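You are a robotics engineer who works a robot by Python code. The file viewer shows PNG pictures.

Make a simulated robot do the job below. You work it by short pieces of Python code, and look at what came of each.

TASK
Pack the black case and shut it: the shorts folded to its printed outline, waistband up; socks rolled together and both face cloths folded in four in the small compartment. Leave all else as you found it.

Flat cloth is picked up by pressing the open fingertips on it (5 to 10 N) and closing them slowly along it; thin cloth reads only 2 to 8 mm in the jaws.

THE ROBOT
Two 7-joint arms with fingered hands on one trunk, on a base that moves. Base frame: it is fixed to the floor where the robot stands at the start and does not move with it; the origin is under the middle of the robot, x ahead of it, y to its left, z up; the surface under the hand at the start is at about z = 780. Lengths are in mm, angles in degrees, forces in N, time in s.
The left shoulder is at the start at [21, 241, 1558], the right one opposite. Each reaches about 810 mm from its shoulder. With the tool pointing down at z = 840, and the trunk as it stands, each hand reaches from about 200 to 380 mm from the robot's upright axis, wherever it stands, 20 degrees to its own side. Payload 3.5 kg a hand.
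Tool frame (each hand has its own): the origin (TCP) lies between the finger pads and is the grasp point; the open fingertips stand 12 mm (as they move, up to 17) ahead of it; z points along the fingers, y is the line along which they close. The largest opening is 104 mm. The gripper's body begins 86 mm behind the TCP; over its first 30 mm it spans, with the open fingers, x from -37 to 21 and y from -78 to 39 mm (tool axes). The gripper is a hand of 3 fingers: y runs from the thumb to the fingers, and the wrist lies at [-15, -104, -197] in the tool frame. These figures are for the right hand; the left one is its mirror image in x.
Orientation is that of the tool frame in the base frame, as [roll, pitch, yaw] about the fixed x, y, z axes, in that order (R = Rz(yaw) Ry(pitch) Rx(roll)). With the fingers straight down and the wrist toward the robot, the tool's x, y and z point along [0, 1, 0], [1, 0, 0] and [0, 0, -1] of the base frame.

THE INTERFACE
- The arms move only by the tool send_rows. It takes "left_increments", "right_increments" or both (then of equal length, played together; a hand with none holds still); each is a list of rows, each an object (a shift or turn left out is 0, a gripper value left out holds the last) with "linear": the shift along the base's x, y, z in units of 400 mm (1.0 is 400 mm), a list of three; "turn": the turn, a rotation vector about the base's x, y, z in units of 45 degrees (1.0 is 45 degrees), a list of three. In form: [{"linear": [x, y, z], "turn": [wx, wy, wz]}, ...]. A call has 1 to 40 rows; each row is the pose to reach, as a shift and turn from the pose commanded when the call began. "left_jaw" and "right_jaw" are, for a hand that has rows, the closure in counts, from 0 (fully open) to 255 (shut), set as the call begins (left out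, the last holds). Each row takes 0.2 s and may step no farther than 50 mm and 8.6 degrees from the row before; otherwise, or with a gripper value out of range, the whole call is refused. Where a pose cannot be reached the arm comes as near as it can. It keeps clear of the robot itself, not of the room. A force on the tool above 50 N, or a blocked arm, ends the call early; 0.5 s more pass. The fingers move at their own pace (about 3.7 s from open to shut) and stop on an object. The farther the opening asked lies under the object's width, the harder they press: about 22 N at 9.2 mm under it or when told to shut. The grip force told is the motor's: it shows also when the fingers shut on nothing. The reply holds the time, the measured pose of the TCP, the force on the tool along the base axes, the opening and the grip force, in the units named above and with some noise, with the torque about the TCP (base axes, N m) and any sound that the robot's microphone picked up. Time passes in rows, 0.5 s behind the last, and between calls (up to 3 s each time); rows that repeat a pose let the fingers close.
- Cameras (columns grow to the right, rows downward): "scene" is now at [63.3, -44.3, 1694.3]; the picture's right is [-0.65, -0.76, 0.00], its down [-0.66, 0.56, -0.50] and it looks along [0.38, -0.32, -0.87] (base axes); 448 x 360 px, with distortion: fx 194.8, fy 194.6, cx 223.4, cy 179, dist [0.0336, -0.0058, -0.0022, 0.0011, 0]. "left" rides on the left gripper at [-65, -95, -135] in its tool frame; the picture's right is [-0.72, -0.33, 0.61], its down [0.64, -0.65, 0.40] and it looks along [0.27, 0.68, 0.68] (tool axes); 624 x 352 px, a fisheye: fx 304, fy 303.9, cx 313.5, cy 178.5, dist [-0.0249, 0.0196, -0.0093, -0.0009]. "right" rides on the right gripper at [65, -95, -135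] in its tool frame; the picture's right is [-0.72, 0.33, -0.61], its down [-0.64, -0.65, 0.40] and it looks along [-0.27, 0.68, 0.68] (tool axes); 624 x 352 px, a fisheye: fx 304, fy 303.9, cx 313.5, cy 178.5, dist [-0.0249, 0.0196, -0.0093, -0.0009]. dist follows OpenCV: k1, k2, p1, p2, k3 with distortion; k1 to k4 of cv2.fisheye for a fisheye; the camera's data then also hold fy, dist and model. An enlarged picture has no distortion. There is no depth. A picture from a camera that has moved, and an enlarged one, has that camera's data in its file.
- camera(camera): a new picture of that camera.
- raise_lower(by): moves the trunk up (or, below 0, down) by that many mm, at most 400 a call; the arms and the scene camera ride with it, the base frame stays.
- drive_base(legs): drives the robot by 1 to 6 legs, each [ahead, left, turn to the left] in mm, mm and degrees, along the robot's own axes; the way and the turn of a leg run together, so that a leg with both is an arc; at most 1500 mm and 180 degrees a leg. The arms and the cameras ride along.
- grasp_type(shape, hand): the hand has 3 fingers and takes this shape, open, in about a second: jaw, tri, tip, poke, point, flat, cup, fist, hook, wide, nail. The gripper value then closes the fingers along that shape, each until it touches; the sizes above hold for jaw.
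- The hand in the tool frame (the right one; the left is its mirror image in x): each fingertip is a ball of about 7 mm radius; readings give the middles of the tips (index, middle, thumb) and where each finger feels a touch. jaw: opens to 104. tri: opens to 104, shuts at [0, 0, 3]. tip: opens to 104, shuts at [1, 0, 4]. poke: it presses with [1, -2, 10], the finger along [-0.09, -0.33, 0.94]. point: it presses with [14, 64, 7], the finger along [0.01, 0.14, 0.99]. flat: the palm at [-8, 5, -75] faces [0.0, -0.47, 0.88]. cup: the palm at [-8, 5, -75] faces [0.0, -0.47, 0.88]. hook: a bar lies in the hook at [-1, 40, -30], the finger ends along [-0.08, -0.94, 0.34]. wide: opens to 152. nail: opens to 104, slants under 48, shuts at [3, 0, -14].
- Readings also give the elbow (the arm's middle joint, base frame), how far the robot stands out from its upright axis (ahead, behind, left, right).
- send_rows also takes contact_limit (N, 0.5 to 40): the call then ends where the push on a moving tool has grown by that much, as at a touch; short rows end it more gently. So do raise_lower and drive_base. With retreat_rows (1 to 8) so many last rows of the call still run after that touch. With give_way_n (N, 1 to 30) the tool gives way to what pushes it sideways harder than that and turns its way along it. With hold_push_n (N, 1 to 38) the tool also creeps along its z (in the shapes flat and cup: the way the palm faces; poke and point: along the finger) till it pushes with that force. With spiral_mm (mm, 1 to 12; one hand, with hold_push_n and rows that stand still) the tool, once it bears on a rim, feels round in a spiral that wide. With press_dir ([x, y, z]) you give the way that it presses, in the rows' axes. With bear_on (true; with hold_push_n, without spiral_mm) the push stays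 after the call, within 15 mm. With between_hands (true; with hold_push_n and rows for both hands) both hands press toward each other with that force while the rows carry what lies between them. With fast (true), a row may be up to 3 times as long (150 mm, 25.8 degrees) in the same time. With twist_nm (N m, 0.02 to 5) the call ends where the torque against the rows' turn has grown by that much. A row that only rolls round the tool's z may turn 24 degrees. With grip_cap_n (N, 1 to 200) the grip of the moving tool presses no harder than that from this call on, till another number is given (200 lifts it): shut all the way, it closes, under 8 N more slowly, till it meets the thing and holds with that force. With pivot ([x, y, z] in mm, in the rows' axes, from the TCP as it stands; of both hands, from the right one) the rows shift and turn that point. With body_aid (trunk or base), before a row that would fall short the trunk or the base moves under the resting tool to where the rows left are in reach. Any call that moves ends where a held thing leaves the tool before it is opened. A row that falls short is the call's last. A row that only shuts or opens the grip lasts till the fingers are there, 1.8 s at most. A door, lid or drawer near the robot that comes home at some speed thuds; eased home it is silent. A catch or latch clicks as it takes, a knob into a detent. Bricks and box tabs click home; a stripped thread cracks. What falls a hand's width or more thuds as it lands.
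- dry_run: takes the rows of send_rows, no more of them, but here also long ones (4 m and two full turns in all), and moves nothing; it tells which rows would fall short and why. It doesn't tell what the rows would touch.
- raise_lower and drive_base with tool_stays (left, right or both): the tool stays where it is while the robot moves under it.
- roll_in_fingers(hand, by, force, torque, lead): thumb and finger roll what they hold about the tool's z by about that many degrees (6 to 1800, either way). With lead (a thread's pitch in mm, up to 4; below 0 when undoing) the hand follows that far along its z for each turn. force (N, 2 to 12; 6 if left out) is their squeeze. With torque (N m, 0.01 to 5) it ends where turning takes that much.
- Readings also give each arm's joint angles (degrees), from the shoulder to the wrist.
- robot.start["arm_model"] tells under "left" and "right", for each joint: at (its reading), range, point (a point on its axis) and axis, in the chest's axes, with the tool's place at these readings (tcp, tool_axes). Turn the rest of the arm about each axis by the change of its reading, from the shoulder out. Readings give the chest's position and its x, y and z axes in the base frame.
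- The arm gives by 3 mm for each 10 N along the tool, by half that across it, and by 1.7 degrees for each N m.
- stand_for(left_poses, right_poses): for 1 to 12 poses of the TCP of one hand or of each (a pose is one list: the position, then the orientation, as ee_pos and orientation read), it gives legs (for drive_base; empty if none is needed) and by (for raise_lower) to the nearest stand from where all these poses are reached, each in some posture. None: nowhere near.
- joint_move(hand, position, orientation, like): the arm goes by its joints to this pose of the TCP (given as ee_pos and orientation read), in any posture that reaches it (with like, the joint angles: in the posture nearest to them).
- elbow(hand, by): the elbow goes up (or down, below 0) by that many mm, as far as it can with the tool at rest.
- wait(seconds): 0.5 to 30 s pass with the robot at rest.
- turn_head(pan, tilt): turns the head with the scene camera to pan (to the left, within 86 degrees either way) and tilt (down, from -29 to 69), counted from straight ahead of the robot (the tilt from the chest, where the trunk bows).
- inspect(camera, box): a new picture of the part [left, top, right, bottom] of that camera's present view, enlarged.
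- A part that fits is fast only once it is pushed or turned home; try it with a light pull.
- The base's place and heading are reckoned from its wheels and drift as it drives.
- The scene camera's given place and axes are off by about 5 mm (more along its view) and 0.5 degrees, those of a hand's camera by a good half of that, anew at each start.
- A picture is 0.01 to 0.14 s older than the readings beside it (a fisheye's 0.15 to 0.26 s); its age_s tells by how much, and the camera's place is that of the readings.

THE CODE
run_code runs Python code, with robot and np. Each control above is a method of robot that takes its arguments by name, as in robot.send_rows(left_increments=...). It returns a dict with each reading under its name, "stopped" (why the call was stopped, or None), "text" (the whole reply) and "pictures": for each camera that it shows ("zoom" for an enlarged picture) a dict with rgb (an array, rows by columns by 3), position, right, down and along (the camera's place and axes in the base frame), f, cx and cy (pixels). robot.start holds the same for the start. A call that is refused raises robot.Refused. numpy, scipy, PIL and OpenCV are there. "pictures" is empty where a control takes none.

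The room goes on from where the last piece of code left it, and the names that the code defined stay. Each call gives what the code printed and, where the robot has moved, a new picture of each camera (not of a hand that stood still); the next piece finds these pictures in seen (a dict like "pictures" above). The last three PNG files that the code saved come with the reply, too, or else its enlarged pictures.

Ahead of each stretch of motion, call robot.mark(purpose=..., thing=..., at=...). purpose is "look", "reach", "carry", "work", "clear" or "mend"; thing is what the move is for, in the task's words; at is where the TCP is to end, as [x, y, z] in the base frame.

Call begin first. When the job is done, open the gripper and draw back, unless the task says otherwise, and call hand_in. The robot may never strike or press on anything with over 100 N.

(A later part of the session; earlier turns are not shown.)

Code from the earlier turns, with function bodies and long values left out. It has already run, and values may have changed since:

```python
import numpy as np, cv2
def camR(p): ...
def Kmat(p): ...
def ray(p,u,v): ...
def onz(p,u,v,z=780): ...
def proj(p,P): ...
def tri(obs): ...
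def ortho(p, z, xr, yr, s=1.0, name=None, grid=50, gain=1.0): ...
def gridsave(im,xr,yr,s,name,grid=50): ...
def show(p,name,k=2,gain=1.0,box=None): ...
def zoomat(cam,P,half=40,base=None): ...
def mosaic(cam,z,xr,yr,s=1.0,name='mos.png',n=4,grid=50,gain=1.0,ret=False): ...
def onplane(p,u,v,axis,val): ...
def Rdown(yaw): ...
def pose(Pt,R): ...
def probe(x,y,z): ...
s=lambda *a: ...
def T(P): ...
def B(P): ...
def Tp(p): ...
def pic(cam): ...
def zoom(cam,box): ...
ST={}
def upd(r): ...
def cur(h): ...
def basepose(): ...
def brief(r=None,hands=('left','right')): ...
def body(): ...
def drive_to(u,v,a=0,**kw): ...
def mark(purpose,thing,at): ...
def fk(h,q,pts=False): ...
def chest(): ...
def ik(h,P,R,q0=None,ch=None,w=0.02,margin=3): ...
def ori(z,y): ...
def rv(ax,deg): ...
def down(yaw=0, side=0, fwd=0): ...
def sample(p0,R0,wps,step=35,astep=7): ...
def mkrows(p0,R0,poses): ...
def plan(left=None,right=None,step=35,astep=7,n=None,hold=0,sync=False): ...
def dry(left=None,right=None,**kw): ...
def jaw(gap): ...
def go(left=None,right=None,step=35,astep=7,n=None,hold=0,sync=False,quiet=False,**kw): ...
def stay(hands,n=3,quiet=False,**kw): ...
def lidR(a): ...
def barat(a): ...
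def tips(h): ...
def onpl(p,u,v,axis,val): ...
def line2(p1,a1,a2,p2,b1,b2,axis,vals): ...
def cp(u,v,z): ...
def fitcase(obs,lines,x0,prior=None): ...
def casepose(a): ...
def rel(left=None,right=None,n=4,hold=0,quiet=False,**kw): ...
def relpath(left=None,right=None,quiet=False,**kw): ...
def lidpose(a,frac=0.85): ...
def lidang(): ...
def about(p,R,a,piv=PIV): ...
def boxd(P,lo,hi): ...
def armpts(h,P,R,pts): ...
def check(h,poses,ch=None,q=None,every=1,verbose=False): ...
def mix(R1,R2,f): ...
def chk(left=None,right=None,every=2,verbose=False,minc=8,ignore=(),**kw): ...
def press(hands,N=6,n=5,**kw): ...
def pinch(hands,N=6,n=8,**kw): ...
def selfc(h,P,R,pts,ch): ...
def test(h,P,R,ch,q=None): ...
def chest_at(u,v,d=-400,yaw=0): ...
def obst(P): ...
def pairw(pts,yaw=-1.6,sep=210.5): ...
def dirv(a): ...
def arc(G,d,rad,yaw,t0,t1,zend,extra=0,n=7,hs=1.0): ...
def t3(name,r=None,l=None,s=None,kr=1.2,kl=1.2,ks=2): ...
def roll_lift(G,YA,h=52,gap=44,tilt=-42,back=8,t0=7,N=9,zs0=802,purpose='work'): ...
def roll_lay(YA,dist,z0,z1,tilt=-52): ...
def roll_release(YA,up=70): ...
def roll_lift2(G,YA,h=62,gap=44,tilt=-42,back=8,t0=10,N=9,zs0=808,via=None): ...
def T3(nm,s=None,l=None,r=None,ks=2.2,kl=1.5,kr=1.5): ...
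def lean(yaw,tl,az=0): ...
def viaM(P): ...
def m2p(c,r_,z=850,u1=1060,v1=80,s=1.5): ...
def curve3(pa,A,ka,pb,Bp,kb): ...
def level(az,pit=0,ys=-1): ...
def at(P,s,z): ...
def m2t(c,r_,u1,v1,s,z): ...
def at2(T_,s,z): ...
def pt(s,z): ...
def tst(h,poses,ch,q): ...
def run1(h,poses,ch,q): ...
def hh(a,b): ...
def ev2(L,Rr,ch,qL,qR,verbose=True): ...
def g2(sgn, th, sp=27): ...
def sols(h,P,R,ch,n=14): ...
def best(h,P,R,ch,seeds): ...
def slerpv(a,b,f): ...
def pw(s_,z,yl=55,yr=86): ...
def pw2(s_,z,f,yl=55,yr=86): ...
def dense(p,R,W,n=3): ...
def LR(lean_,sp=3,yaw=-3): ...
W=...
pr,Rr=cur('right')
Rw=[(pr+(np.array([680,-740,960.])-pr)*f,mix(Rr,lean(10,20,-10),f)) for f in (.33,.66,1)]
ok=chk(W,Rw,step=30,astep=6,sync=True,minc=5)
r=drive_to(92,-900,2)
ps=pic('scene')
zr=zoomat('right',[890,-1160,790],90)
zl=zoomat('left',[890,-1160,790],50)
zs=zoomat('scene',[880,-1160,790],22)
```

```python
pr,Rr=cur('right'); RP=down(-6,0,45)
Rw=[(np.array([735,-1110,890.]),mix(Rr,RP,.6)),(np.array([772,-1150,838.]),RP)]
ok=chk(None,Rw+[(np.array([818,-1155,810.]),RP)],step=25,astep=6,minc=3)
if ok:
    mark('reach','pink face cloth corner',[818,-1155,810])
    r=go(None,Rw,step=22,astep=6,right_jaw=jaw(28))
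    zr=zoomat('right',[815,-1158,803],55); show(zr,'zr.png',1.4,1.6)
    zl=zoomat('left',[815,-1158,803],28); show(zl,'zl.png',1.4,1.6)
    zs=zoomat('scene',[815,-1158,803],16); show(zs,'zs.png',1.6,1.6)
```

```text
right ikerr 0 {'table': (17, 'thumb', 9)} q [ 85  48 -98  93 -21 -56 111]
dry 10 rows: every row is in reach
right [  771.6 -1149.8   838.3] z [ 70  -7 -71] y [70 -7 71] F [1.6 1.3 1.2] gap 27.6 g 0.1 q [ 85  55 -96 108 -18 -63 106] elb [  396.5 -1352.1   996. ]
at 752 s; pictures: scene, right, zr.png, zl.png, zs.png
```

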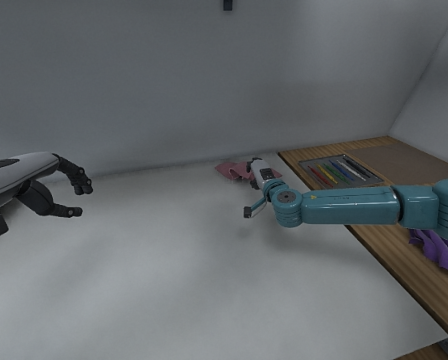

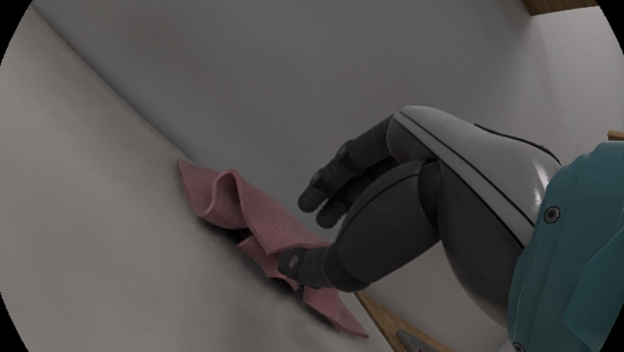

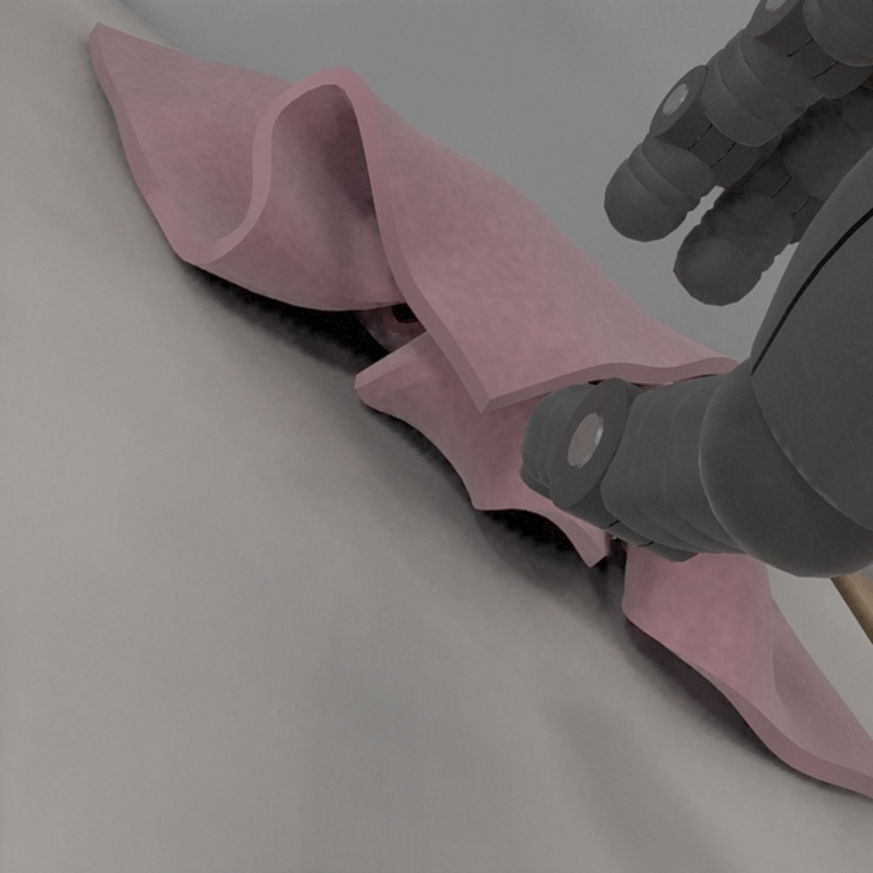

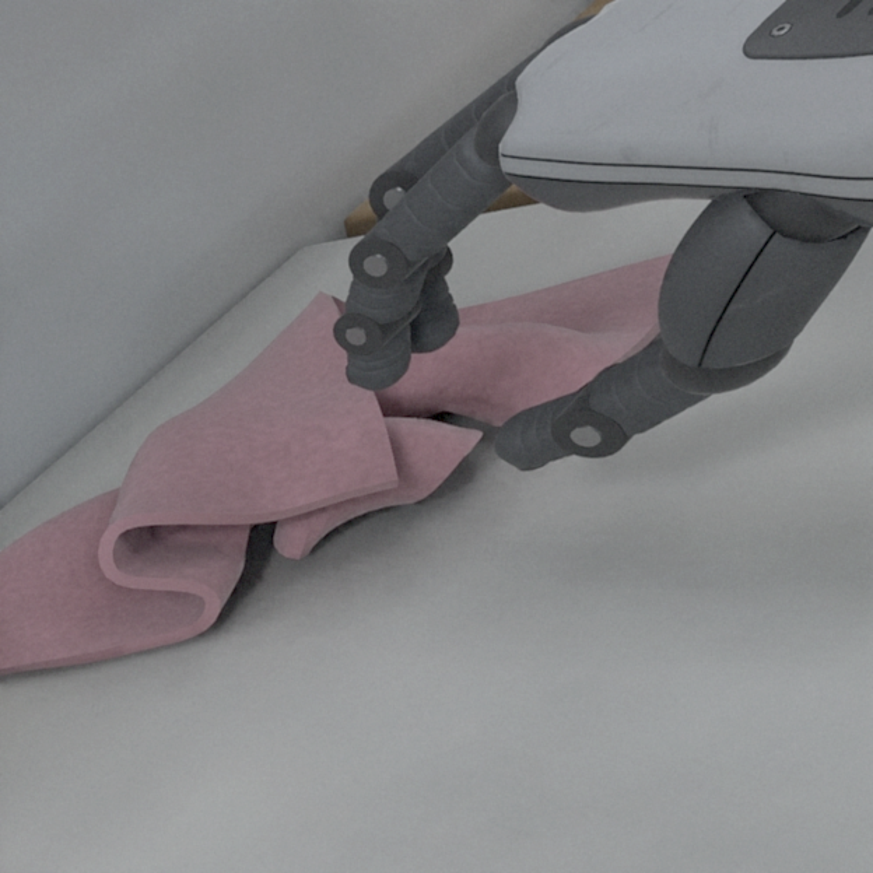

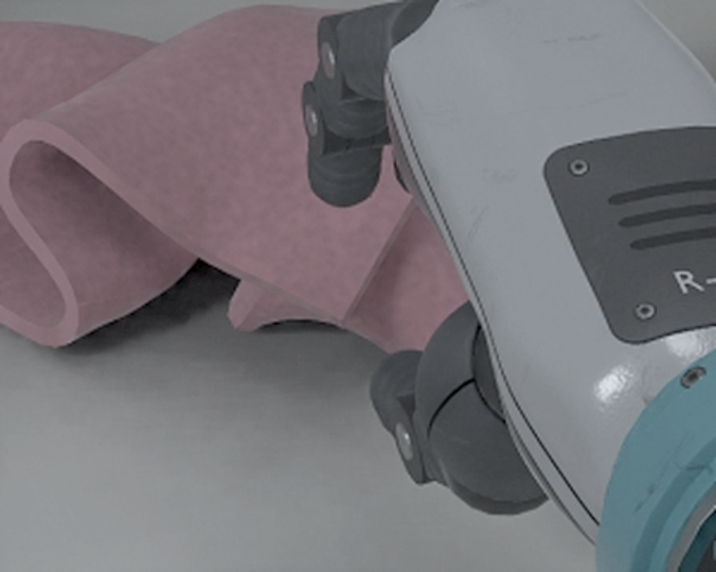

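```python
kw=dict(ks=1.6,kl=1.4,kr=1.4)
K1=T3('top corner',s=(344,321),l=(397,485),r=(486,405),**kw)
K1b=T3('top corner lr',l=(397,485),r=(486,405),**kw)
T3('under left',s=(238,326),l=(290,555),r=(358,385),**kw)
T3('under mid',l=(418,502),r=(476,507),**kw)
T3('under right',l=(483,432),r=(595,565),**kw)
e=curve3(zl,[(390,450),(385,420),(376,392)],1.4,zr,[(486,405),(560,378),(620,368),(730,365)],1.4)
e=curve3(zl,[(360,494),(320,506),(280,517),(200,522)],1.4,zr,[(486,405),(440,335),(402,280),(380,200),(365,110)],1.4)
t=tips('right'); print(t)
T3('thumb',l=(522,442),r=(560,460),**kw); T3('index',l=(378,360),r=(643,205),s=(343,180),**kw)
```

```text
top corner [  795.8 -1148.6   809.1] [2.0, 2.2, 2.8]
top corner lr [  796.2 -1150.2   808.2] [2.3, 2.3]
under left [  828.1 -1140.4   787.8] [2.4, 1.0, 3.3]
under mid [  804.4 -1165.8   789.8] [2.0, 2.0]
under right [  799.9 -1190.1   795.8] [0.7, 0.7]
  (390, 450) -> [520. 393.] [  802.8 -1157.7   813. ] 0.0
  (385, 420) -> [567. 377.] [  808.  -1165.2   818.9] 0.0
  (376, 392) -> [609. 370.] [  816.7 -1175.2   822.5] 0.1
  (360, 494) -> [413. 296.] [  789.5 -1127.1   819.4] 0.0
  (320, 506) -> [401. 278.] [  802.1 -1127.2   816.6] 0.8
  (280, 517) -> [402. 280.] [  820.1 -1132.6   810.5] 2.1
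  (200, 522) -> [401. 278.] [  860.7 -1145.    800.1] 2.0
[[  790.  -1146.    850.5]
 [  787.9 -1162.2   850.1]
 [  758.4 -1147.7   821.4]]
thumb [  758.6 -1147.4   820.8] [0.9, 0.9]
index [  785.9 -1141.5   853.3] [2.7, 1.0, 2.5]
at 752 s; pictures: none, as the robot has not moved
```

```python
Rw=[(np.array([797,-1153,818.]),RP),(np.array([822,-1154.5,816.5]),RP)]
r=go(None,Rw,step=9,right_jaw=jaw(36))
print(tips('right'))
zr=zoomat('right',[815,-1155,808],50); show(zr,'zr.png',1.2,1.6)
zl=zoomat('left',[815,-1158,808],24); show(zl,'zl.png',1.2,1.6)
```

```text
right [  822.6 -1154.2   816.2] z [ 70  -7 -71] y [70 -7 71] F [1.4 1.2 0.4] gap 34.7 g 0.1 q [ 85  48 -96  93 -20 -55 109] elb [  420.4 -1326.2   985. ]
[[  843.6 -1150.1   831.3]
 [  841.6 -1167.2   830.9]
 [  806.1 -1152.5   795.6]]
at 755 s; pictures: scene, right, zr.png, zl.png
```

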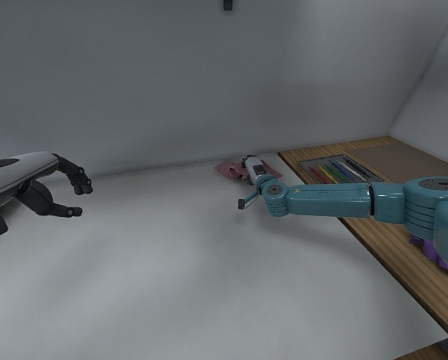

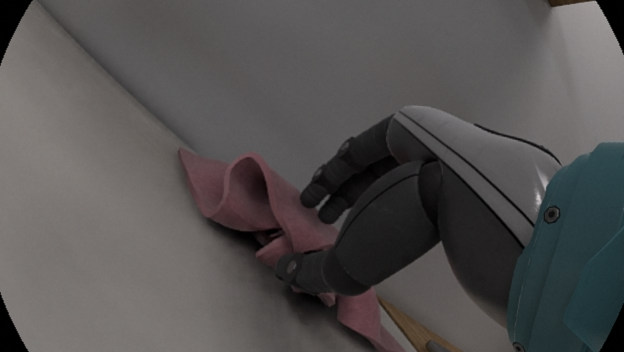

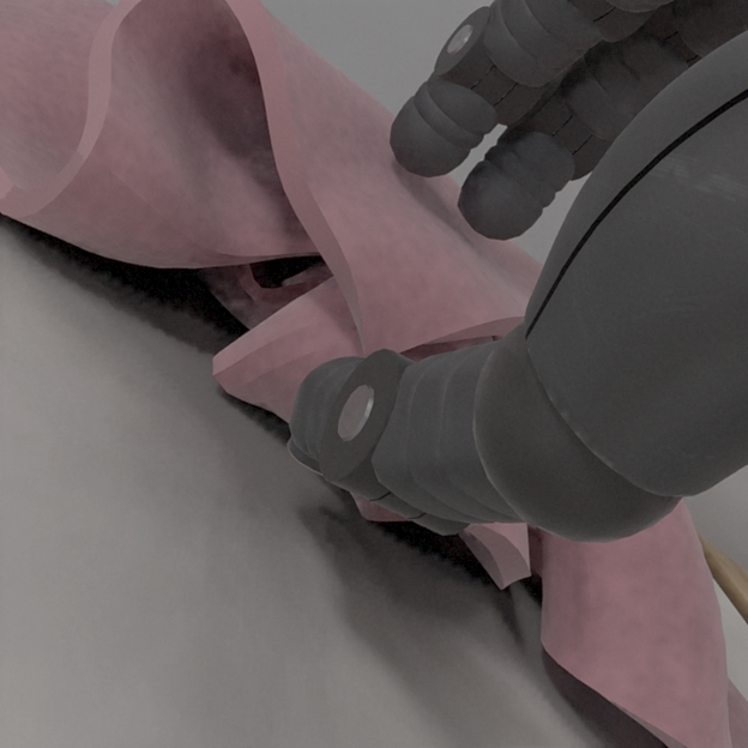

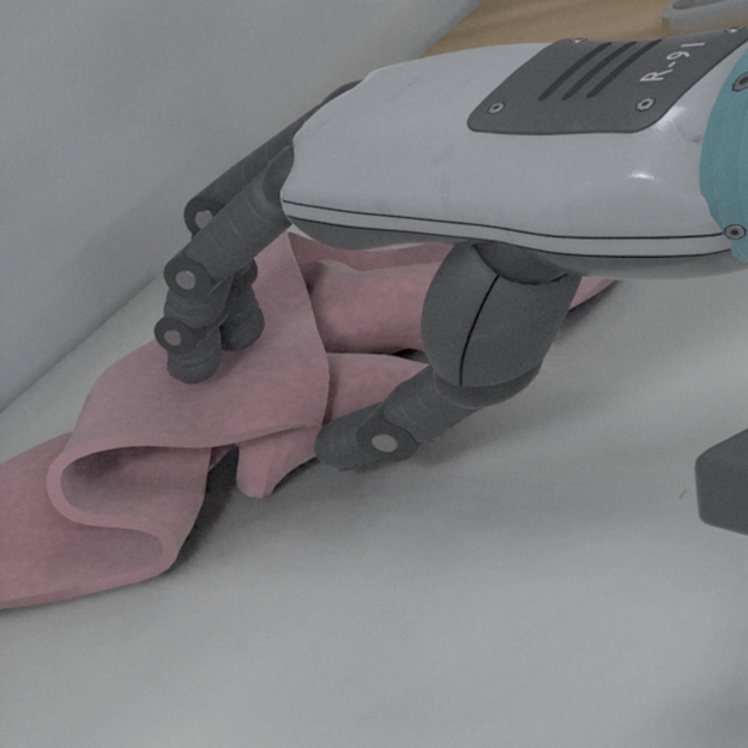

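```python
mark('mend','pink face cloth corner',[805,-1154,818])
r=go(None,[(np.array([806,-1153,818.]),RP)],step=5,hold=2,right_jaw=jaw(52))
print(tips('right'))
zr=zoomat('right',[815,-1155,808],50); show(zr,'zr.png',1.2,1.6)
zl=zoomat('left',[815,-1158,808],24); show(zl,'zl.png',1.2,1.6)
```

```text
right [  805.3 -1153.3   817.4] z [ 70  -8 -71] y [70 -8 71] F [2.1 1.1 0.1] gap 49.6 g 0.0 q [ 85  50 -98  98 -20 -59 109] elb [  413.9 -1333.8   989. ]
[[  832.2 -1150.5   837.5]
 [  830.3 -1167.5   838. ]
 [  783.3 -1150.6   792.3]]
at 756 s; pictures: scene, right, zr.png, zl.png
```

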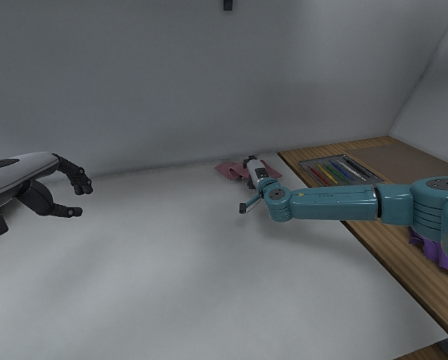

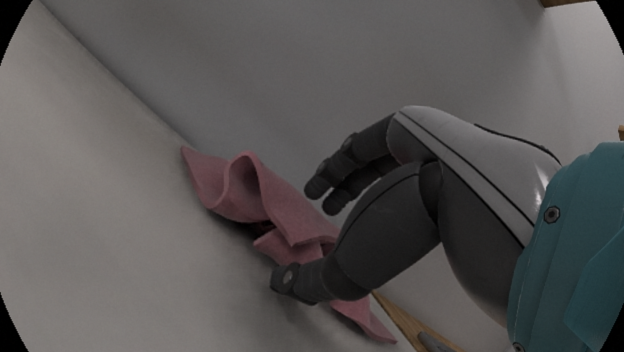

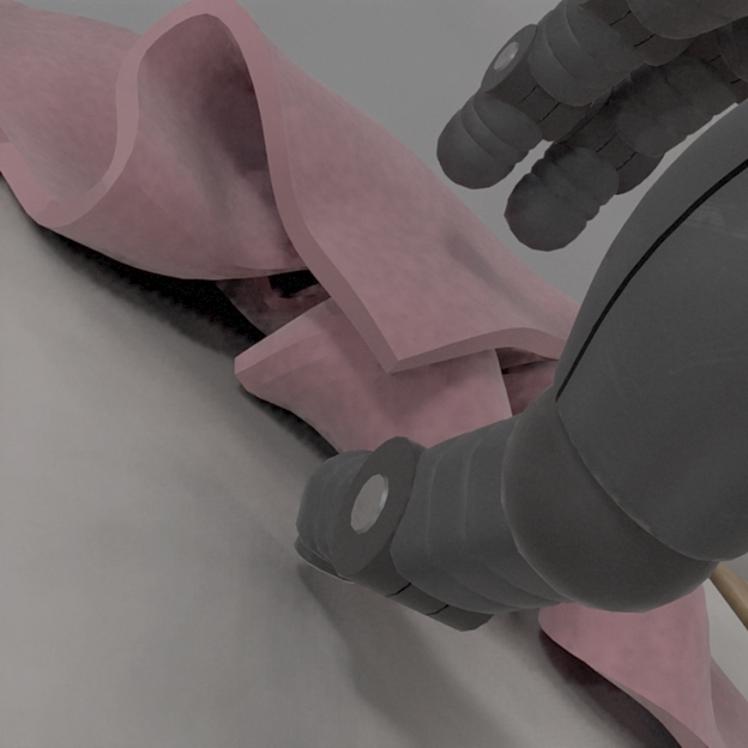

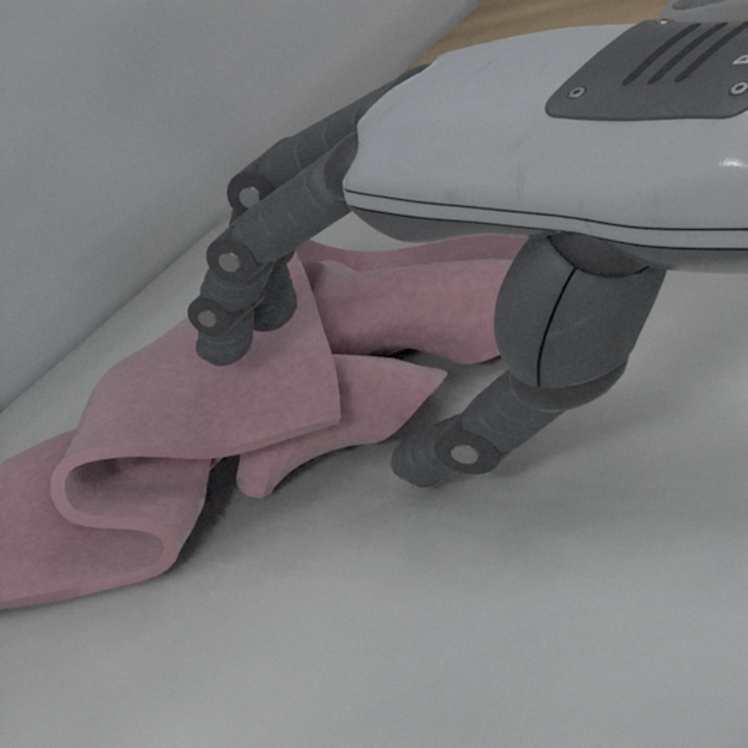

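```python
K1=T3('top corner',l=(340,421),r=(393,367),kl=1.2,kr=1.2)
pr,Rr=cur('right'); th=tips('right')[2]
tgt=np.array([K1[0]+9,K1[1]-1.5,790.]); d=tgt-th; print(d)
mark('reach','pink face cloth corner',pr+d)
r=go(None,[(pr+[4,0,d[2]],RP),(pr+d,RP)],step=6)
print(tips('right'))
zr=zoomat('right',[815,-1155,808],50); show(zr,'zr.png',1.2,1.6)
zl=zoomat('left',[815,-1158,808],24); show(zl,'zl.png',1.2,1.6)
```

```text
top corner [  801.8 -1149.2   809.1] [1.6, 1.6]
[27.5 -0.1 -2.3]
right [  832.8 -1153.1   815.8] z [ 70  -7 -71] y [70 -7 71] F [1.6 1.2 0.7] gap 49.6 g 0.0 q [ 86  47 -96  90 -19 -54 110] elb [  426.2 -1319.8   985. ]
[[  859.7 -1150.    835.9]
 [  858.  -1167.1   836.4]
 [  810.8 -1150.6   790.7]]
at 758 s; pictures: scene, right, zr.png, zl.png
```

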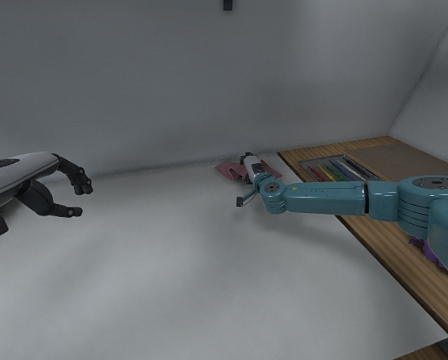

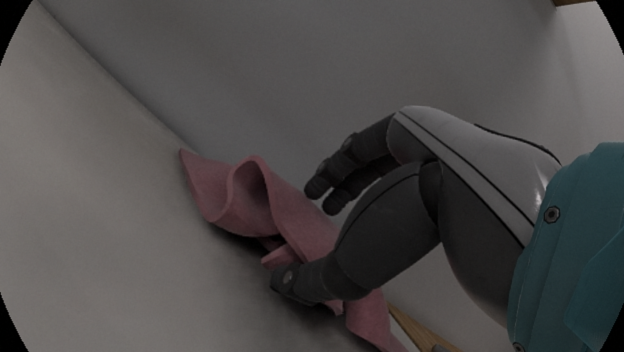

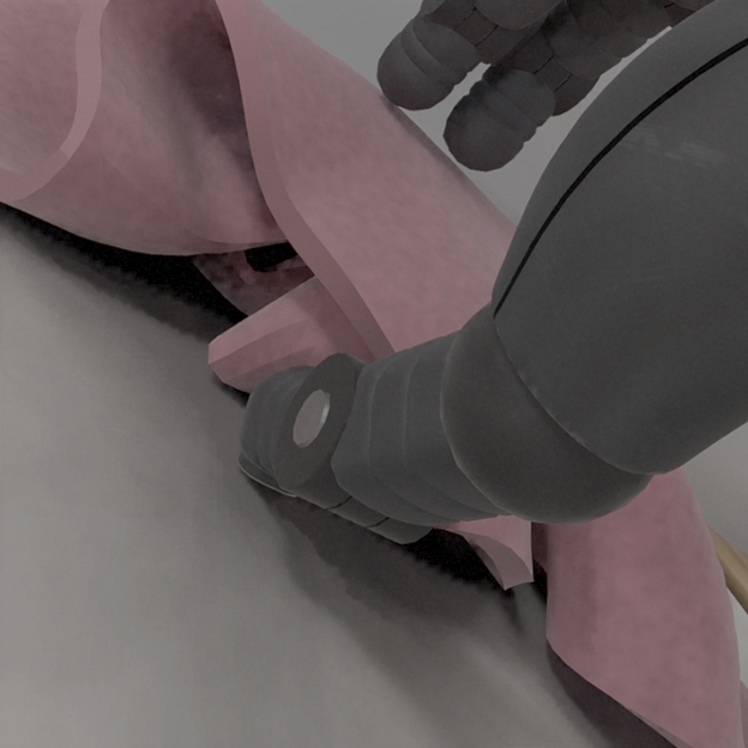

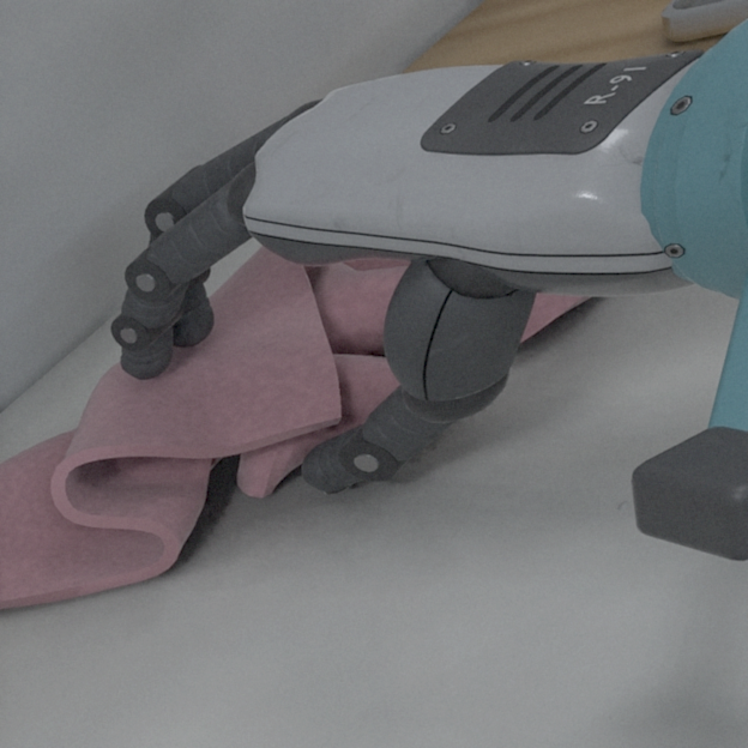

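```python
mark('work','pink face cloth corner',cur('right')[0]+[-11,0,7])
r=rel(None,[2,0,15],n=3,quiet=True)
r=rel(None,[-13,0,-8],n=9,hold=2,right_jaw=255)
print(tips('right'))
zr=zoomat('right',[820,-1155,815],50); show(zr,'zr.png',1.2,1.6)
zl=zoomat('left',[820,-1158,815],24); show(zl,'zl.png',1.2,1.6)
```

```text
right [  821.9 -1153.1   822.7] z [ 70  -7 -71] y [70 -7 71] F [1.8 0.3 1.3] gap 0.0 g 22.2 q [ 87  48 -98  94 -19 -56 109] elb [  421.6 -1327.    991. ]
[[  826.1 -1147.8   820.6]
 [  825.2 -1163.6   820.6]
 [  817.6 -1152.2   811.5]]
at 761 s; pictures: scene, right, zr.png, zl.png
```

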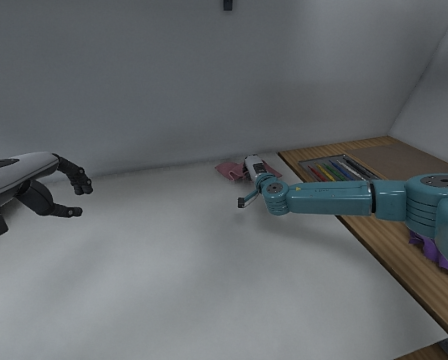

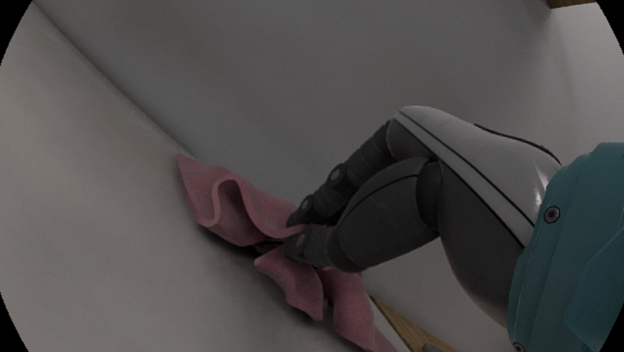

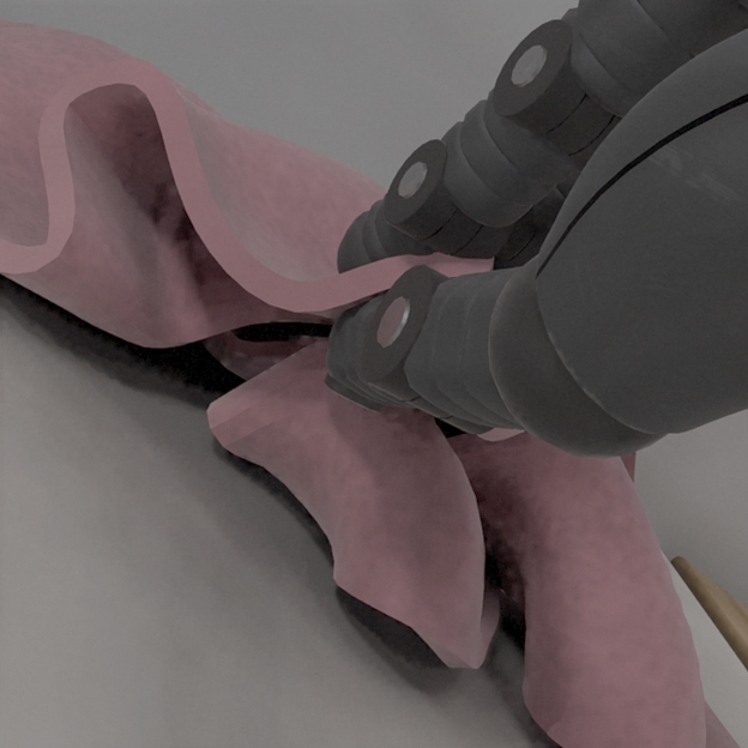

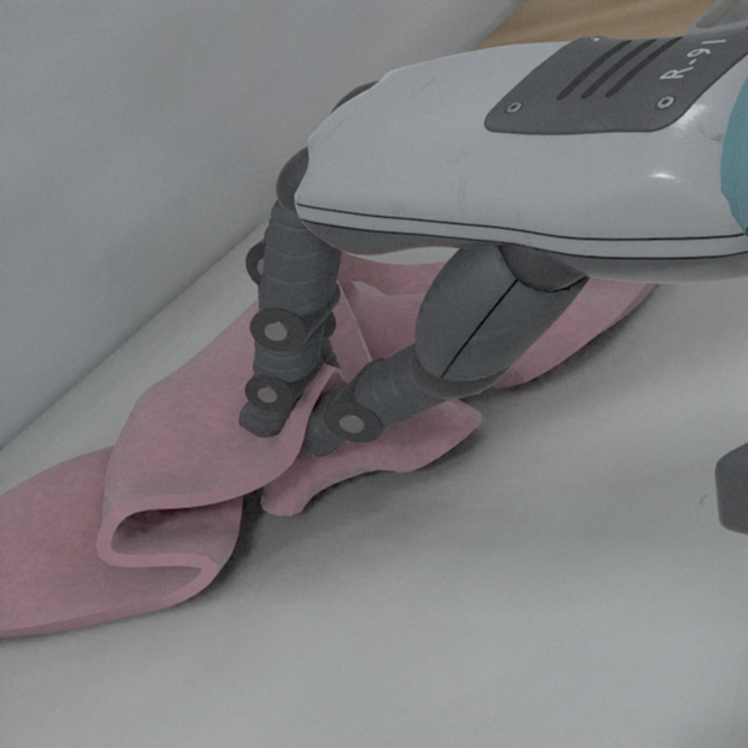

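```python
pl,Rl=cur('left'); pr,Rr=cur('right')
RH2=down(20,8,16); LV=level(-88,10)
print(LV.as_matrix().round(2))
Rw=[(np.array([825,-1150,870.]),mix(Rr,RH2,.2)),(np.array([800,-1115,950.]),mix(Rr,RH2,.5)),(np.array([740,-1040,1010.]),mix(Rr,RH2,.8)),(np.array([670,-930,1025.]),RH2)]
Lw=[(pl+(np.array([620,-700,885.])-pl)*f,mix(Rl,level(-75,25),f)) for f in (.25,.5,.75,1)]
qL=np.array(ST['left_joint angles']); qR=np.array(ST['right_joint angles'])
a,b=ev2(Lw,Rw,chest(),qL,qR)
ok=chk(Lw,Rw,step=22,astep=6,sync=True,minc=8)
```

```text
[[ 0.  -1.   0. ]
 [-0.2 -0.  -1. ]
 [ 1.   0.  -0.2]]
0 L e0/0 [ 98  72 -83 133  46 -25  36] (120, 'cam') R e0/0 [ 97  52 -99  97  -2 -46  98] (233, 'fore') (328, 'knuckle', 'cam')
1 L e0/0 [ 112   72 -110  116    6   23   45] (209, 'cam') R e0/0 [ 115   54 -102  102   33  -43   75] (220, 'fore') (319, 'knuckle', 'cam')
2 L e0/0 [ 106   61 -108   93   -1   60   22] (245, 'knuckle') R e0/0 [125  50 -99 108  59 -51  62] (194, 'fore') (323, 'knuckle', 'cam')
3 L e0/0 [ 105   47 -107   71  -14   88   -1] (244, 'fore') R e0/0 [129  38 -95 114  65 -60  73] (152, 'fore') (295, 'knuckle', 'thumb')
left ikerr 0 {} q [  71   41  -44   71  131 -102 -158]
right ikerr 0 {'table': (38, 'thumb', 0)} q [130  38 -97 114  66 -59  73]
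dry 25 rows: every row is in reach
at 761 s; pictures: scene
```

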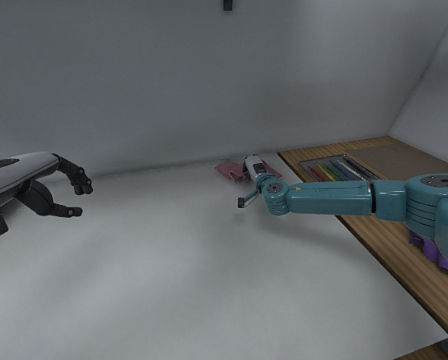

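```python
Lw=[(pl+(np.array([630,-720,885.])-pl)*f,mix(Rl,level(-80,25,1),f)) for f in (.25,.5,.75,1)]
a,b=ev2(Lw,Rw,chest(),qL,qR)
ok=chk(Lw,Rw,step=22,astep=6,sync=True,minc=8)
if ok:
    mark('carry','pink face cloth',Rw[-1][0])
    r=go(Lw,Rw,step=22,astep=6,sync=True,left_jaw=jaw(38))
    r=upd(robot.raise_lower(by=125)); print(r['stopped'],ST['trunk travel left (down, up)']); brief(r,['left','right'])
    ps=pic('scene'); show(ps,'s.png',2,1.3)
    zl=pic('left'); show(zl,'l.png',1.5,1.3)
```

```text
0 L e0/0 [ 97  63 -73 133  52 -57  77] (121, 'fore') R e0/0 [ 97  52 -99  97  -2 -46  98] (233, 'fore') (337, 'knuckle', 'cam')
1 L e0/0 [ 88  68 -73 131  50 -43  86] (142, 'cam') R e0/0 [ 115   54 -102  102   33  -43   75] (220, 'fore') (329, 'knuckle', 'cam')
2 L e0/0 [ 78  71 -72 127  46 -29  96] (163, 'cam') R e0/0 [125  50 -99 108  59 -51  62] (194, 'fore') (315, 'cam', 'cam')
3 L e0/0 [ 65  71 -67 122  41 -16 106] (190, 'cam') R e0/0 [129  38 -95 114  65 -60  73] (152, 'fore') (263, 'cam', 'cam')
left ikerr 0 {} q [ 66  71 -68 122  40 -16 107]
right ikerr 0 {'table': (51, 'thumb', 0)} q [130  38 -97 114  66 -59  73]
dry 18 rows: every row is in reach
left [ 629.5 -719.8  885.2] z [ 15 -89 -43] y [99 17  0] F [-1.5  0.9  2.2] gap 37.5 g 0.1 q [ 66  71 -67 122  42 -16 106] elb [ 291.9 -366.1  994. ]
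right [ 669.8 -930.7 1025.1] z [ 21  22 -95] y [92 30 27] F [ 0.7 -0.7 -0.3] gap 0.0 g 21.6 q [131  38 -98 114  66 -58  74] elb [  443.6 -1283.1  1173. ]
None [-290.0, 464.0]
left [ 630.4 -720.1 1008.9] z [ 15 -89 -42] y [99 17  0] F [-1.5  1.6  1.9] gap 37.5 g 0.0 q [ 46  59 -47 112  66 -24  74] elb [ 266.4 -394.4 1069. ]
right [ 670.5 -930.2 1148.5] z [ 22  22 -95] y [91 30 28] F [ 0.2 -0.3 -0.3] gap 0.0 g 22.1 q [ 92  30 -62 104  54 -77  53] elb [  439.3 -1250.3  1181. ]
at 768 s; pictures: scene, right, left, s.png, l.png
```

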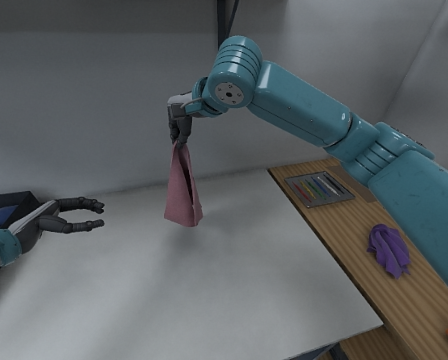

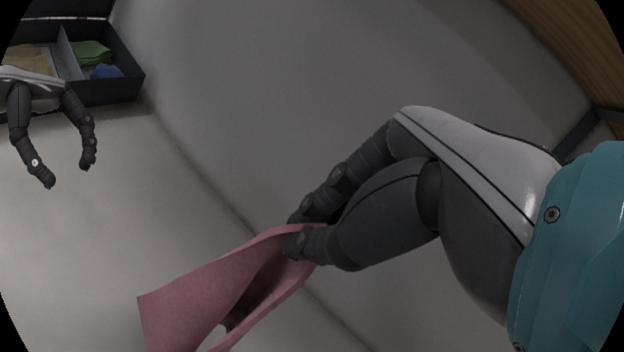

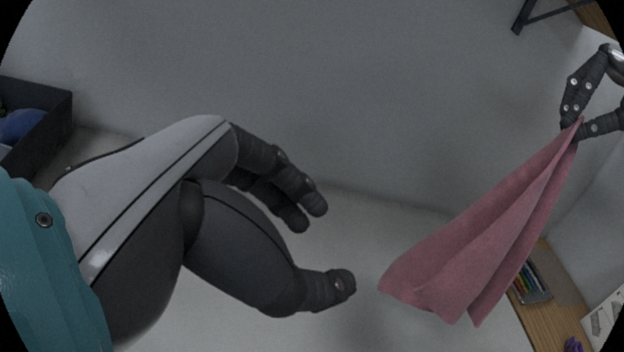

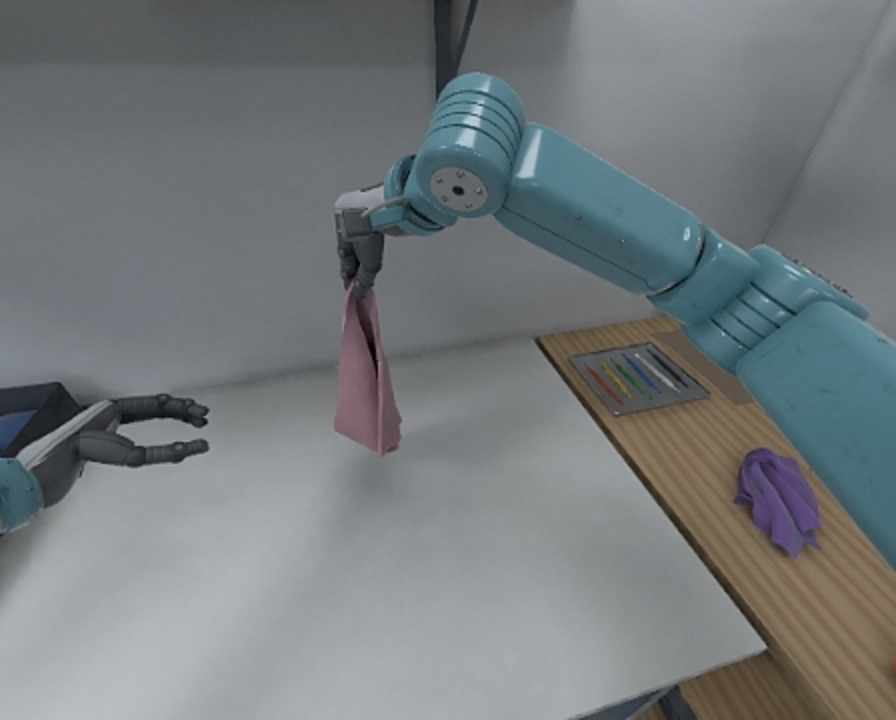

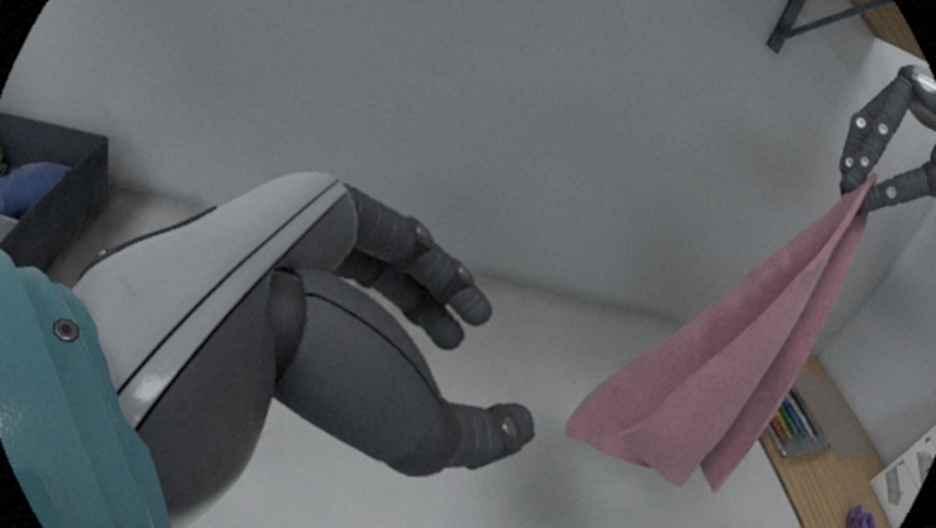

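```python
Pc=np.array([670,-900,950.])
zs=zoomat('scene',[670,-920,970],48); show(zs,'zs.png',1.8,1.4)
zl=zoomat('left',[670,-920,980],110); show(zl,'zl.png',1.3,1.4)
zr=zoomat('right',Pc,90); show(zr,'zr.png',1.3,1.4)
```

```text
at 772 s; pictures: zs.png, zl.png, zr.png
```

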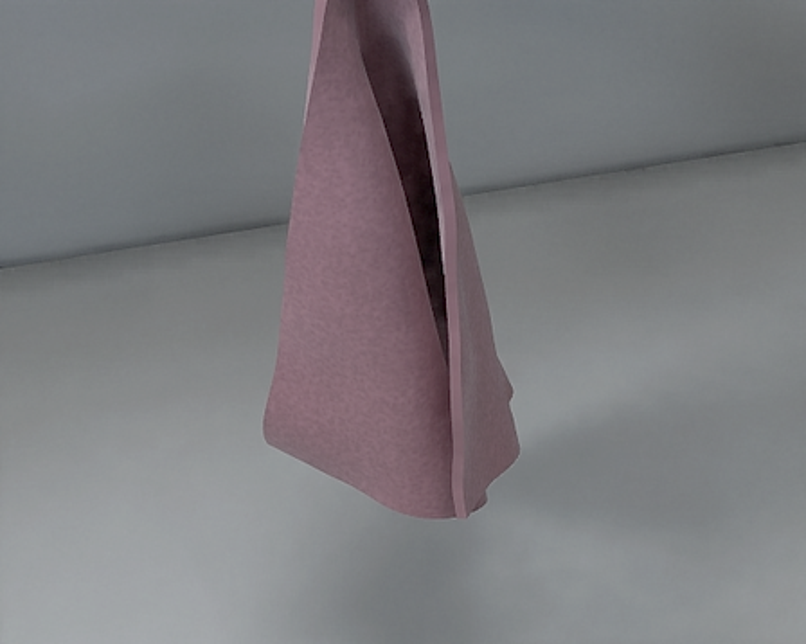

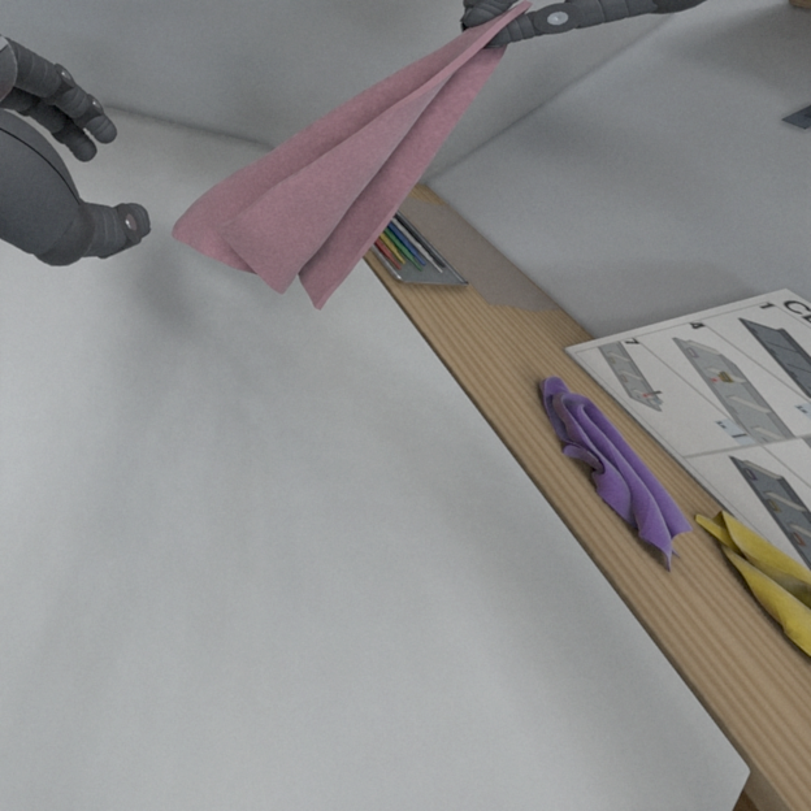

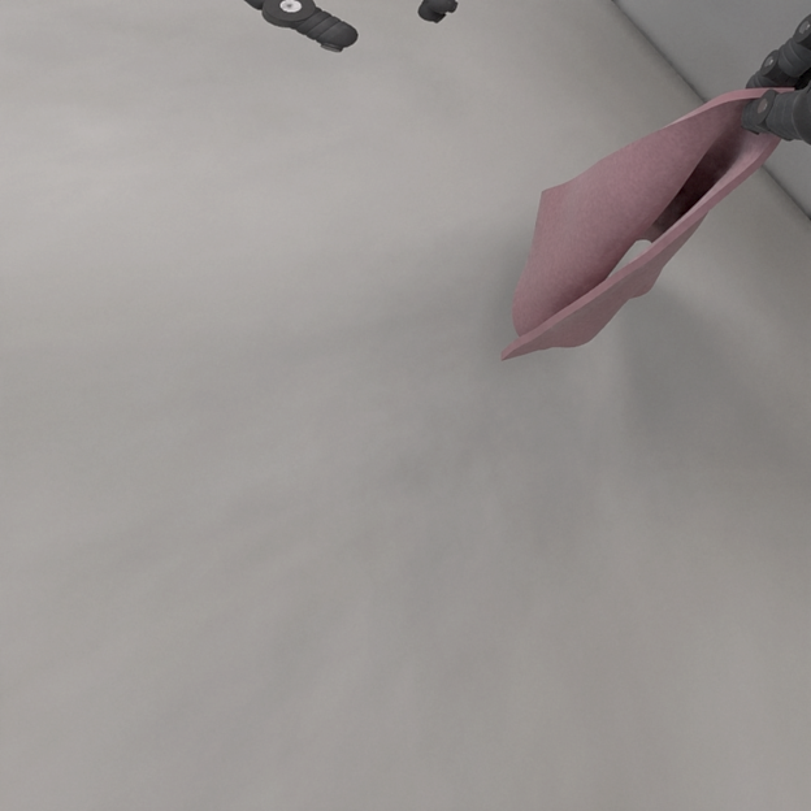

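```python
kw=dict(ks=1.8,kl=1.3,kr=1.3)
A=T3('A',l=(220,228),r=(542,192),**kw); print(proj(zs,A)*1.8)
Cc=T3('other',s=(461,517),l=(320,308),r=(502,358),**kw)
e=curve3(zl,[(240,212),(270,187),(320,155),(370,122),(420,90)],1.3,zr,[(542,192),(570,181),(620,150),(680,118),(720,98)],1.3)
e=curve3(zl,[(235,248),(255,272),(280,292)],1.3,zs,[(265,430),(268,443),(330,476),(400,512),(440,518)],1.8)
z=zoomat('left',A,35); show(z,'z1.png',1.2,1.6)
z2=zoomat('scene',A,14); show(z2,'z2.png',1.4,1.6)
```

```text
A [ 655.  -859.9  939. ] [8.3, 8.3]
[[272.  430.5]]
other [ 590.3 -927.8  934.5] [1.5, 5.3, 5.3]
  (240, 212) -> [542. 192.] [ 650.9 -863.7  960.9] 3.7
  (270, 187) -> [555. 187.] [ 649.8 -871.2  990.6] 0.0
  (320, 155) -> [583. 173.] [ 648.5 -882.7 1031.4] 0.1
  (370, 122) -> [612. 155.] [ 647.2 -891.1 1067.6] 0.2
  (420, 90) -> [643. 138.] [ 646.2 -899.3 1098.4] 0.0
  (235, 248) -> [327. 474.] [ 636.2 -879.1  925.5] 0.1
  (255, 272) -> [389. 506.] [ 621.6 -901.9  914. ] 0.0
  (280, 292) -> [438. 518.] [ 606.9 -920.5  914.4] 1.9
at 773 s; pictures: z1.png, z2.png
```

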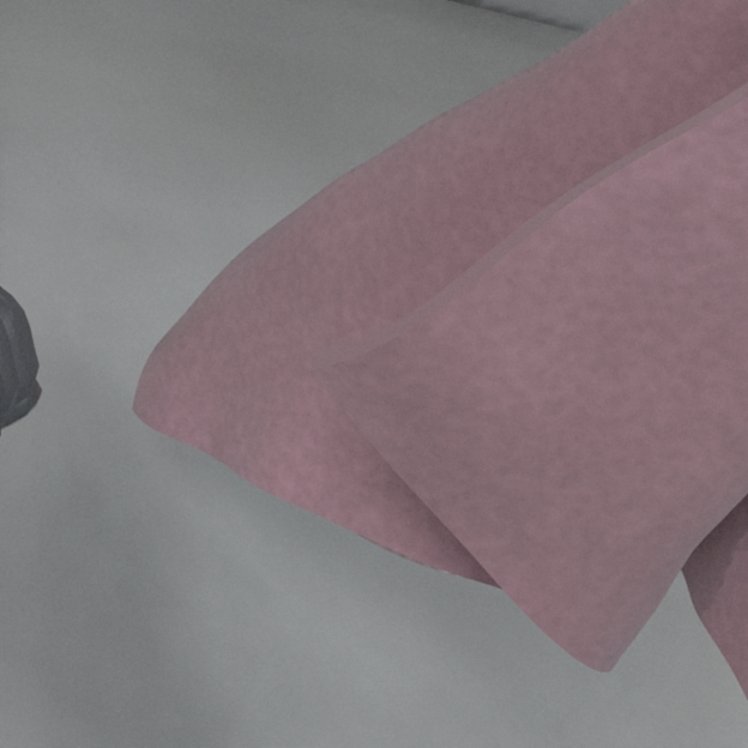

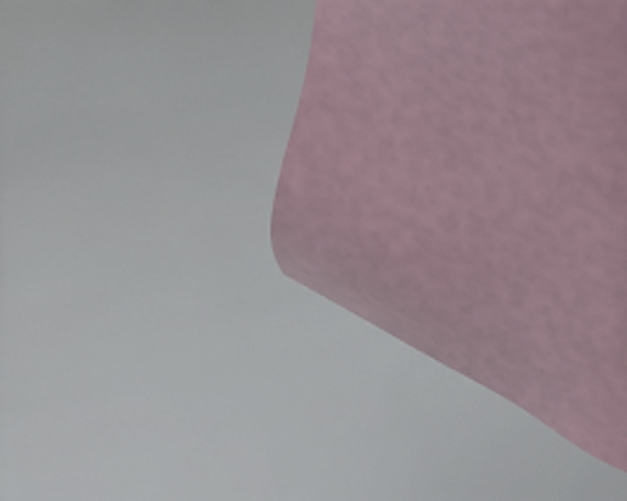

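```python
pl,Rl=cur('left'); pr,Rr=cur('right')
LV=level(-90,10,1)
Lw=[(pl+(np.array([622,-820,945.])-pl)*f,mix(Rl,LV,f)) for f in (.5,1)]
Rw=[(pr+np.array([10,0,0])*f,rv([0,0,1],48*f)*Rr) for f in (.5,1)]
ok=chk(Lw,Rw,step=12,astep=3.5,sync=True,minc=8)
if ok:
    mark('reach','pink face cloth, next corner',Lw[-1][0])
    r=go(Lw,Rw,step=12,astep=3.5,sync=True,hold=6,left_jaw=jaw(44))
    P=np.array([620,-885,940.])
    zl=zoomat('left',P,70); show(zl,'zl.png',1.3,1.5)
    zr=zoomat('right',P,55); show(zr,'zr.png',1.3,1.5)
    zs=zoomat('scene',P,30); show(zs,'zs.png',1.6,1.5)
```

```text
left ikerr 0 {} q [ 34  37 -43  96 104 -19  23]
right ikerr 0 {} q [ 89  24 -50  71  96 -75 -21]
dry 14 rows: every row is in reach
left [ 621.2 -819.7  946.3] z [  0 -99 -17] y [100   0   0] F [-2.   0.7  2.6] gap 42.8 g 0.1 q [ 36  38 -46  96 108 -17  21] elb [ 282.5 -470.7  983. ]
right [ 679.6 -930.7 1149.9] z [ -2  31 -95] y [40 87 28] F [-0.1 -0.6 -0.3] gap 0.0 g 22.4 q [ 90  24 -50  71  97 -74 -20] elb [  449.7 -1223.4  1173. ]
at 778 s; pictures: scene, right, left, zl.png, zr.png, zs.png
```

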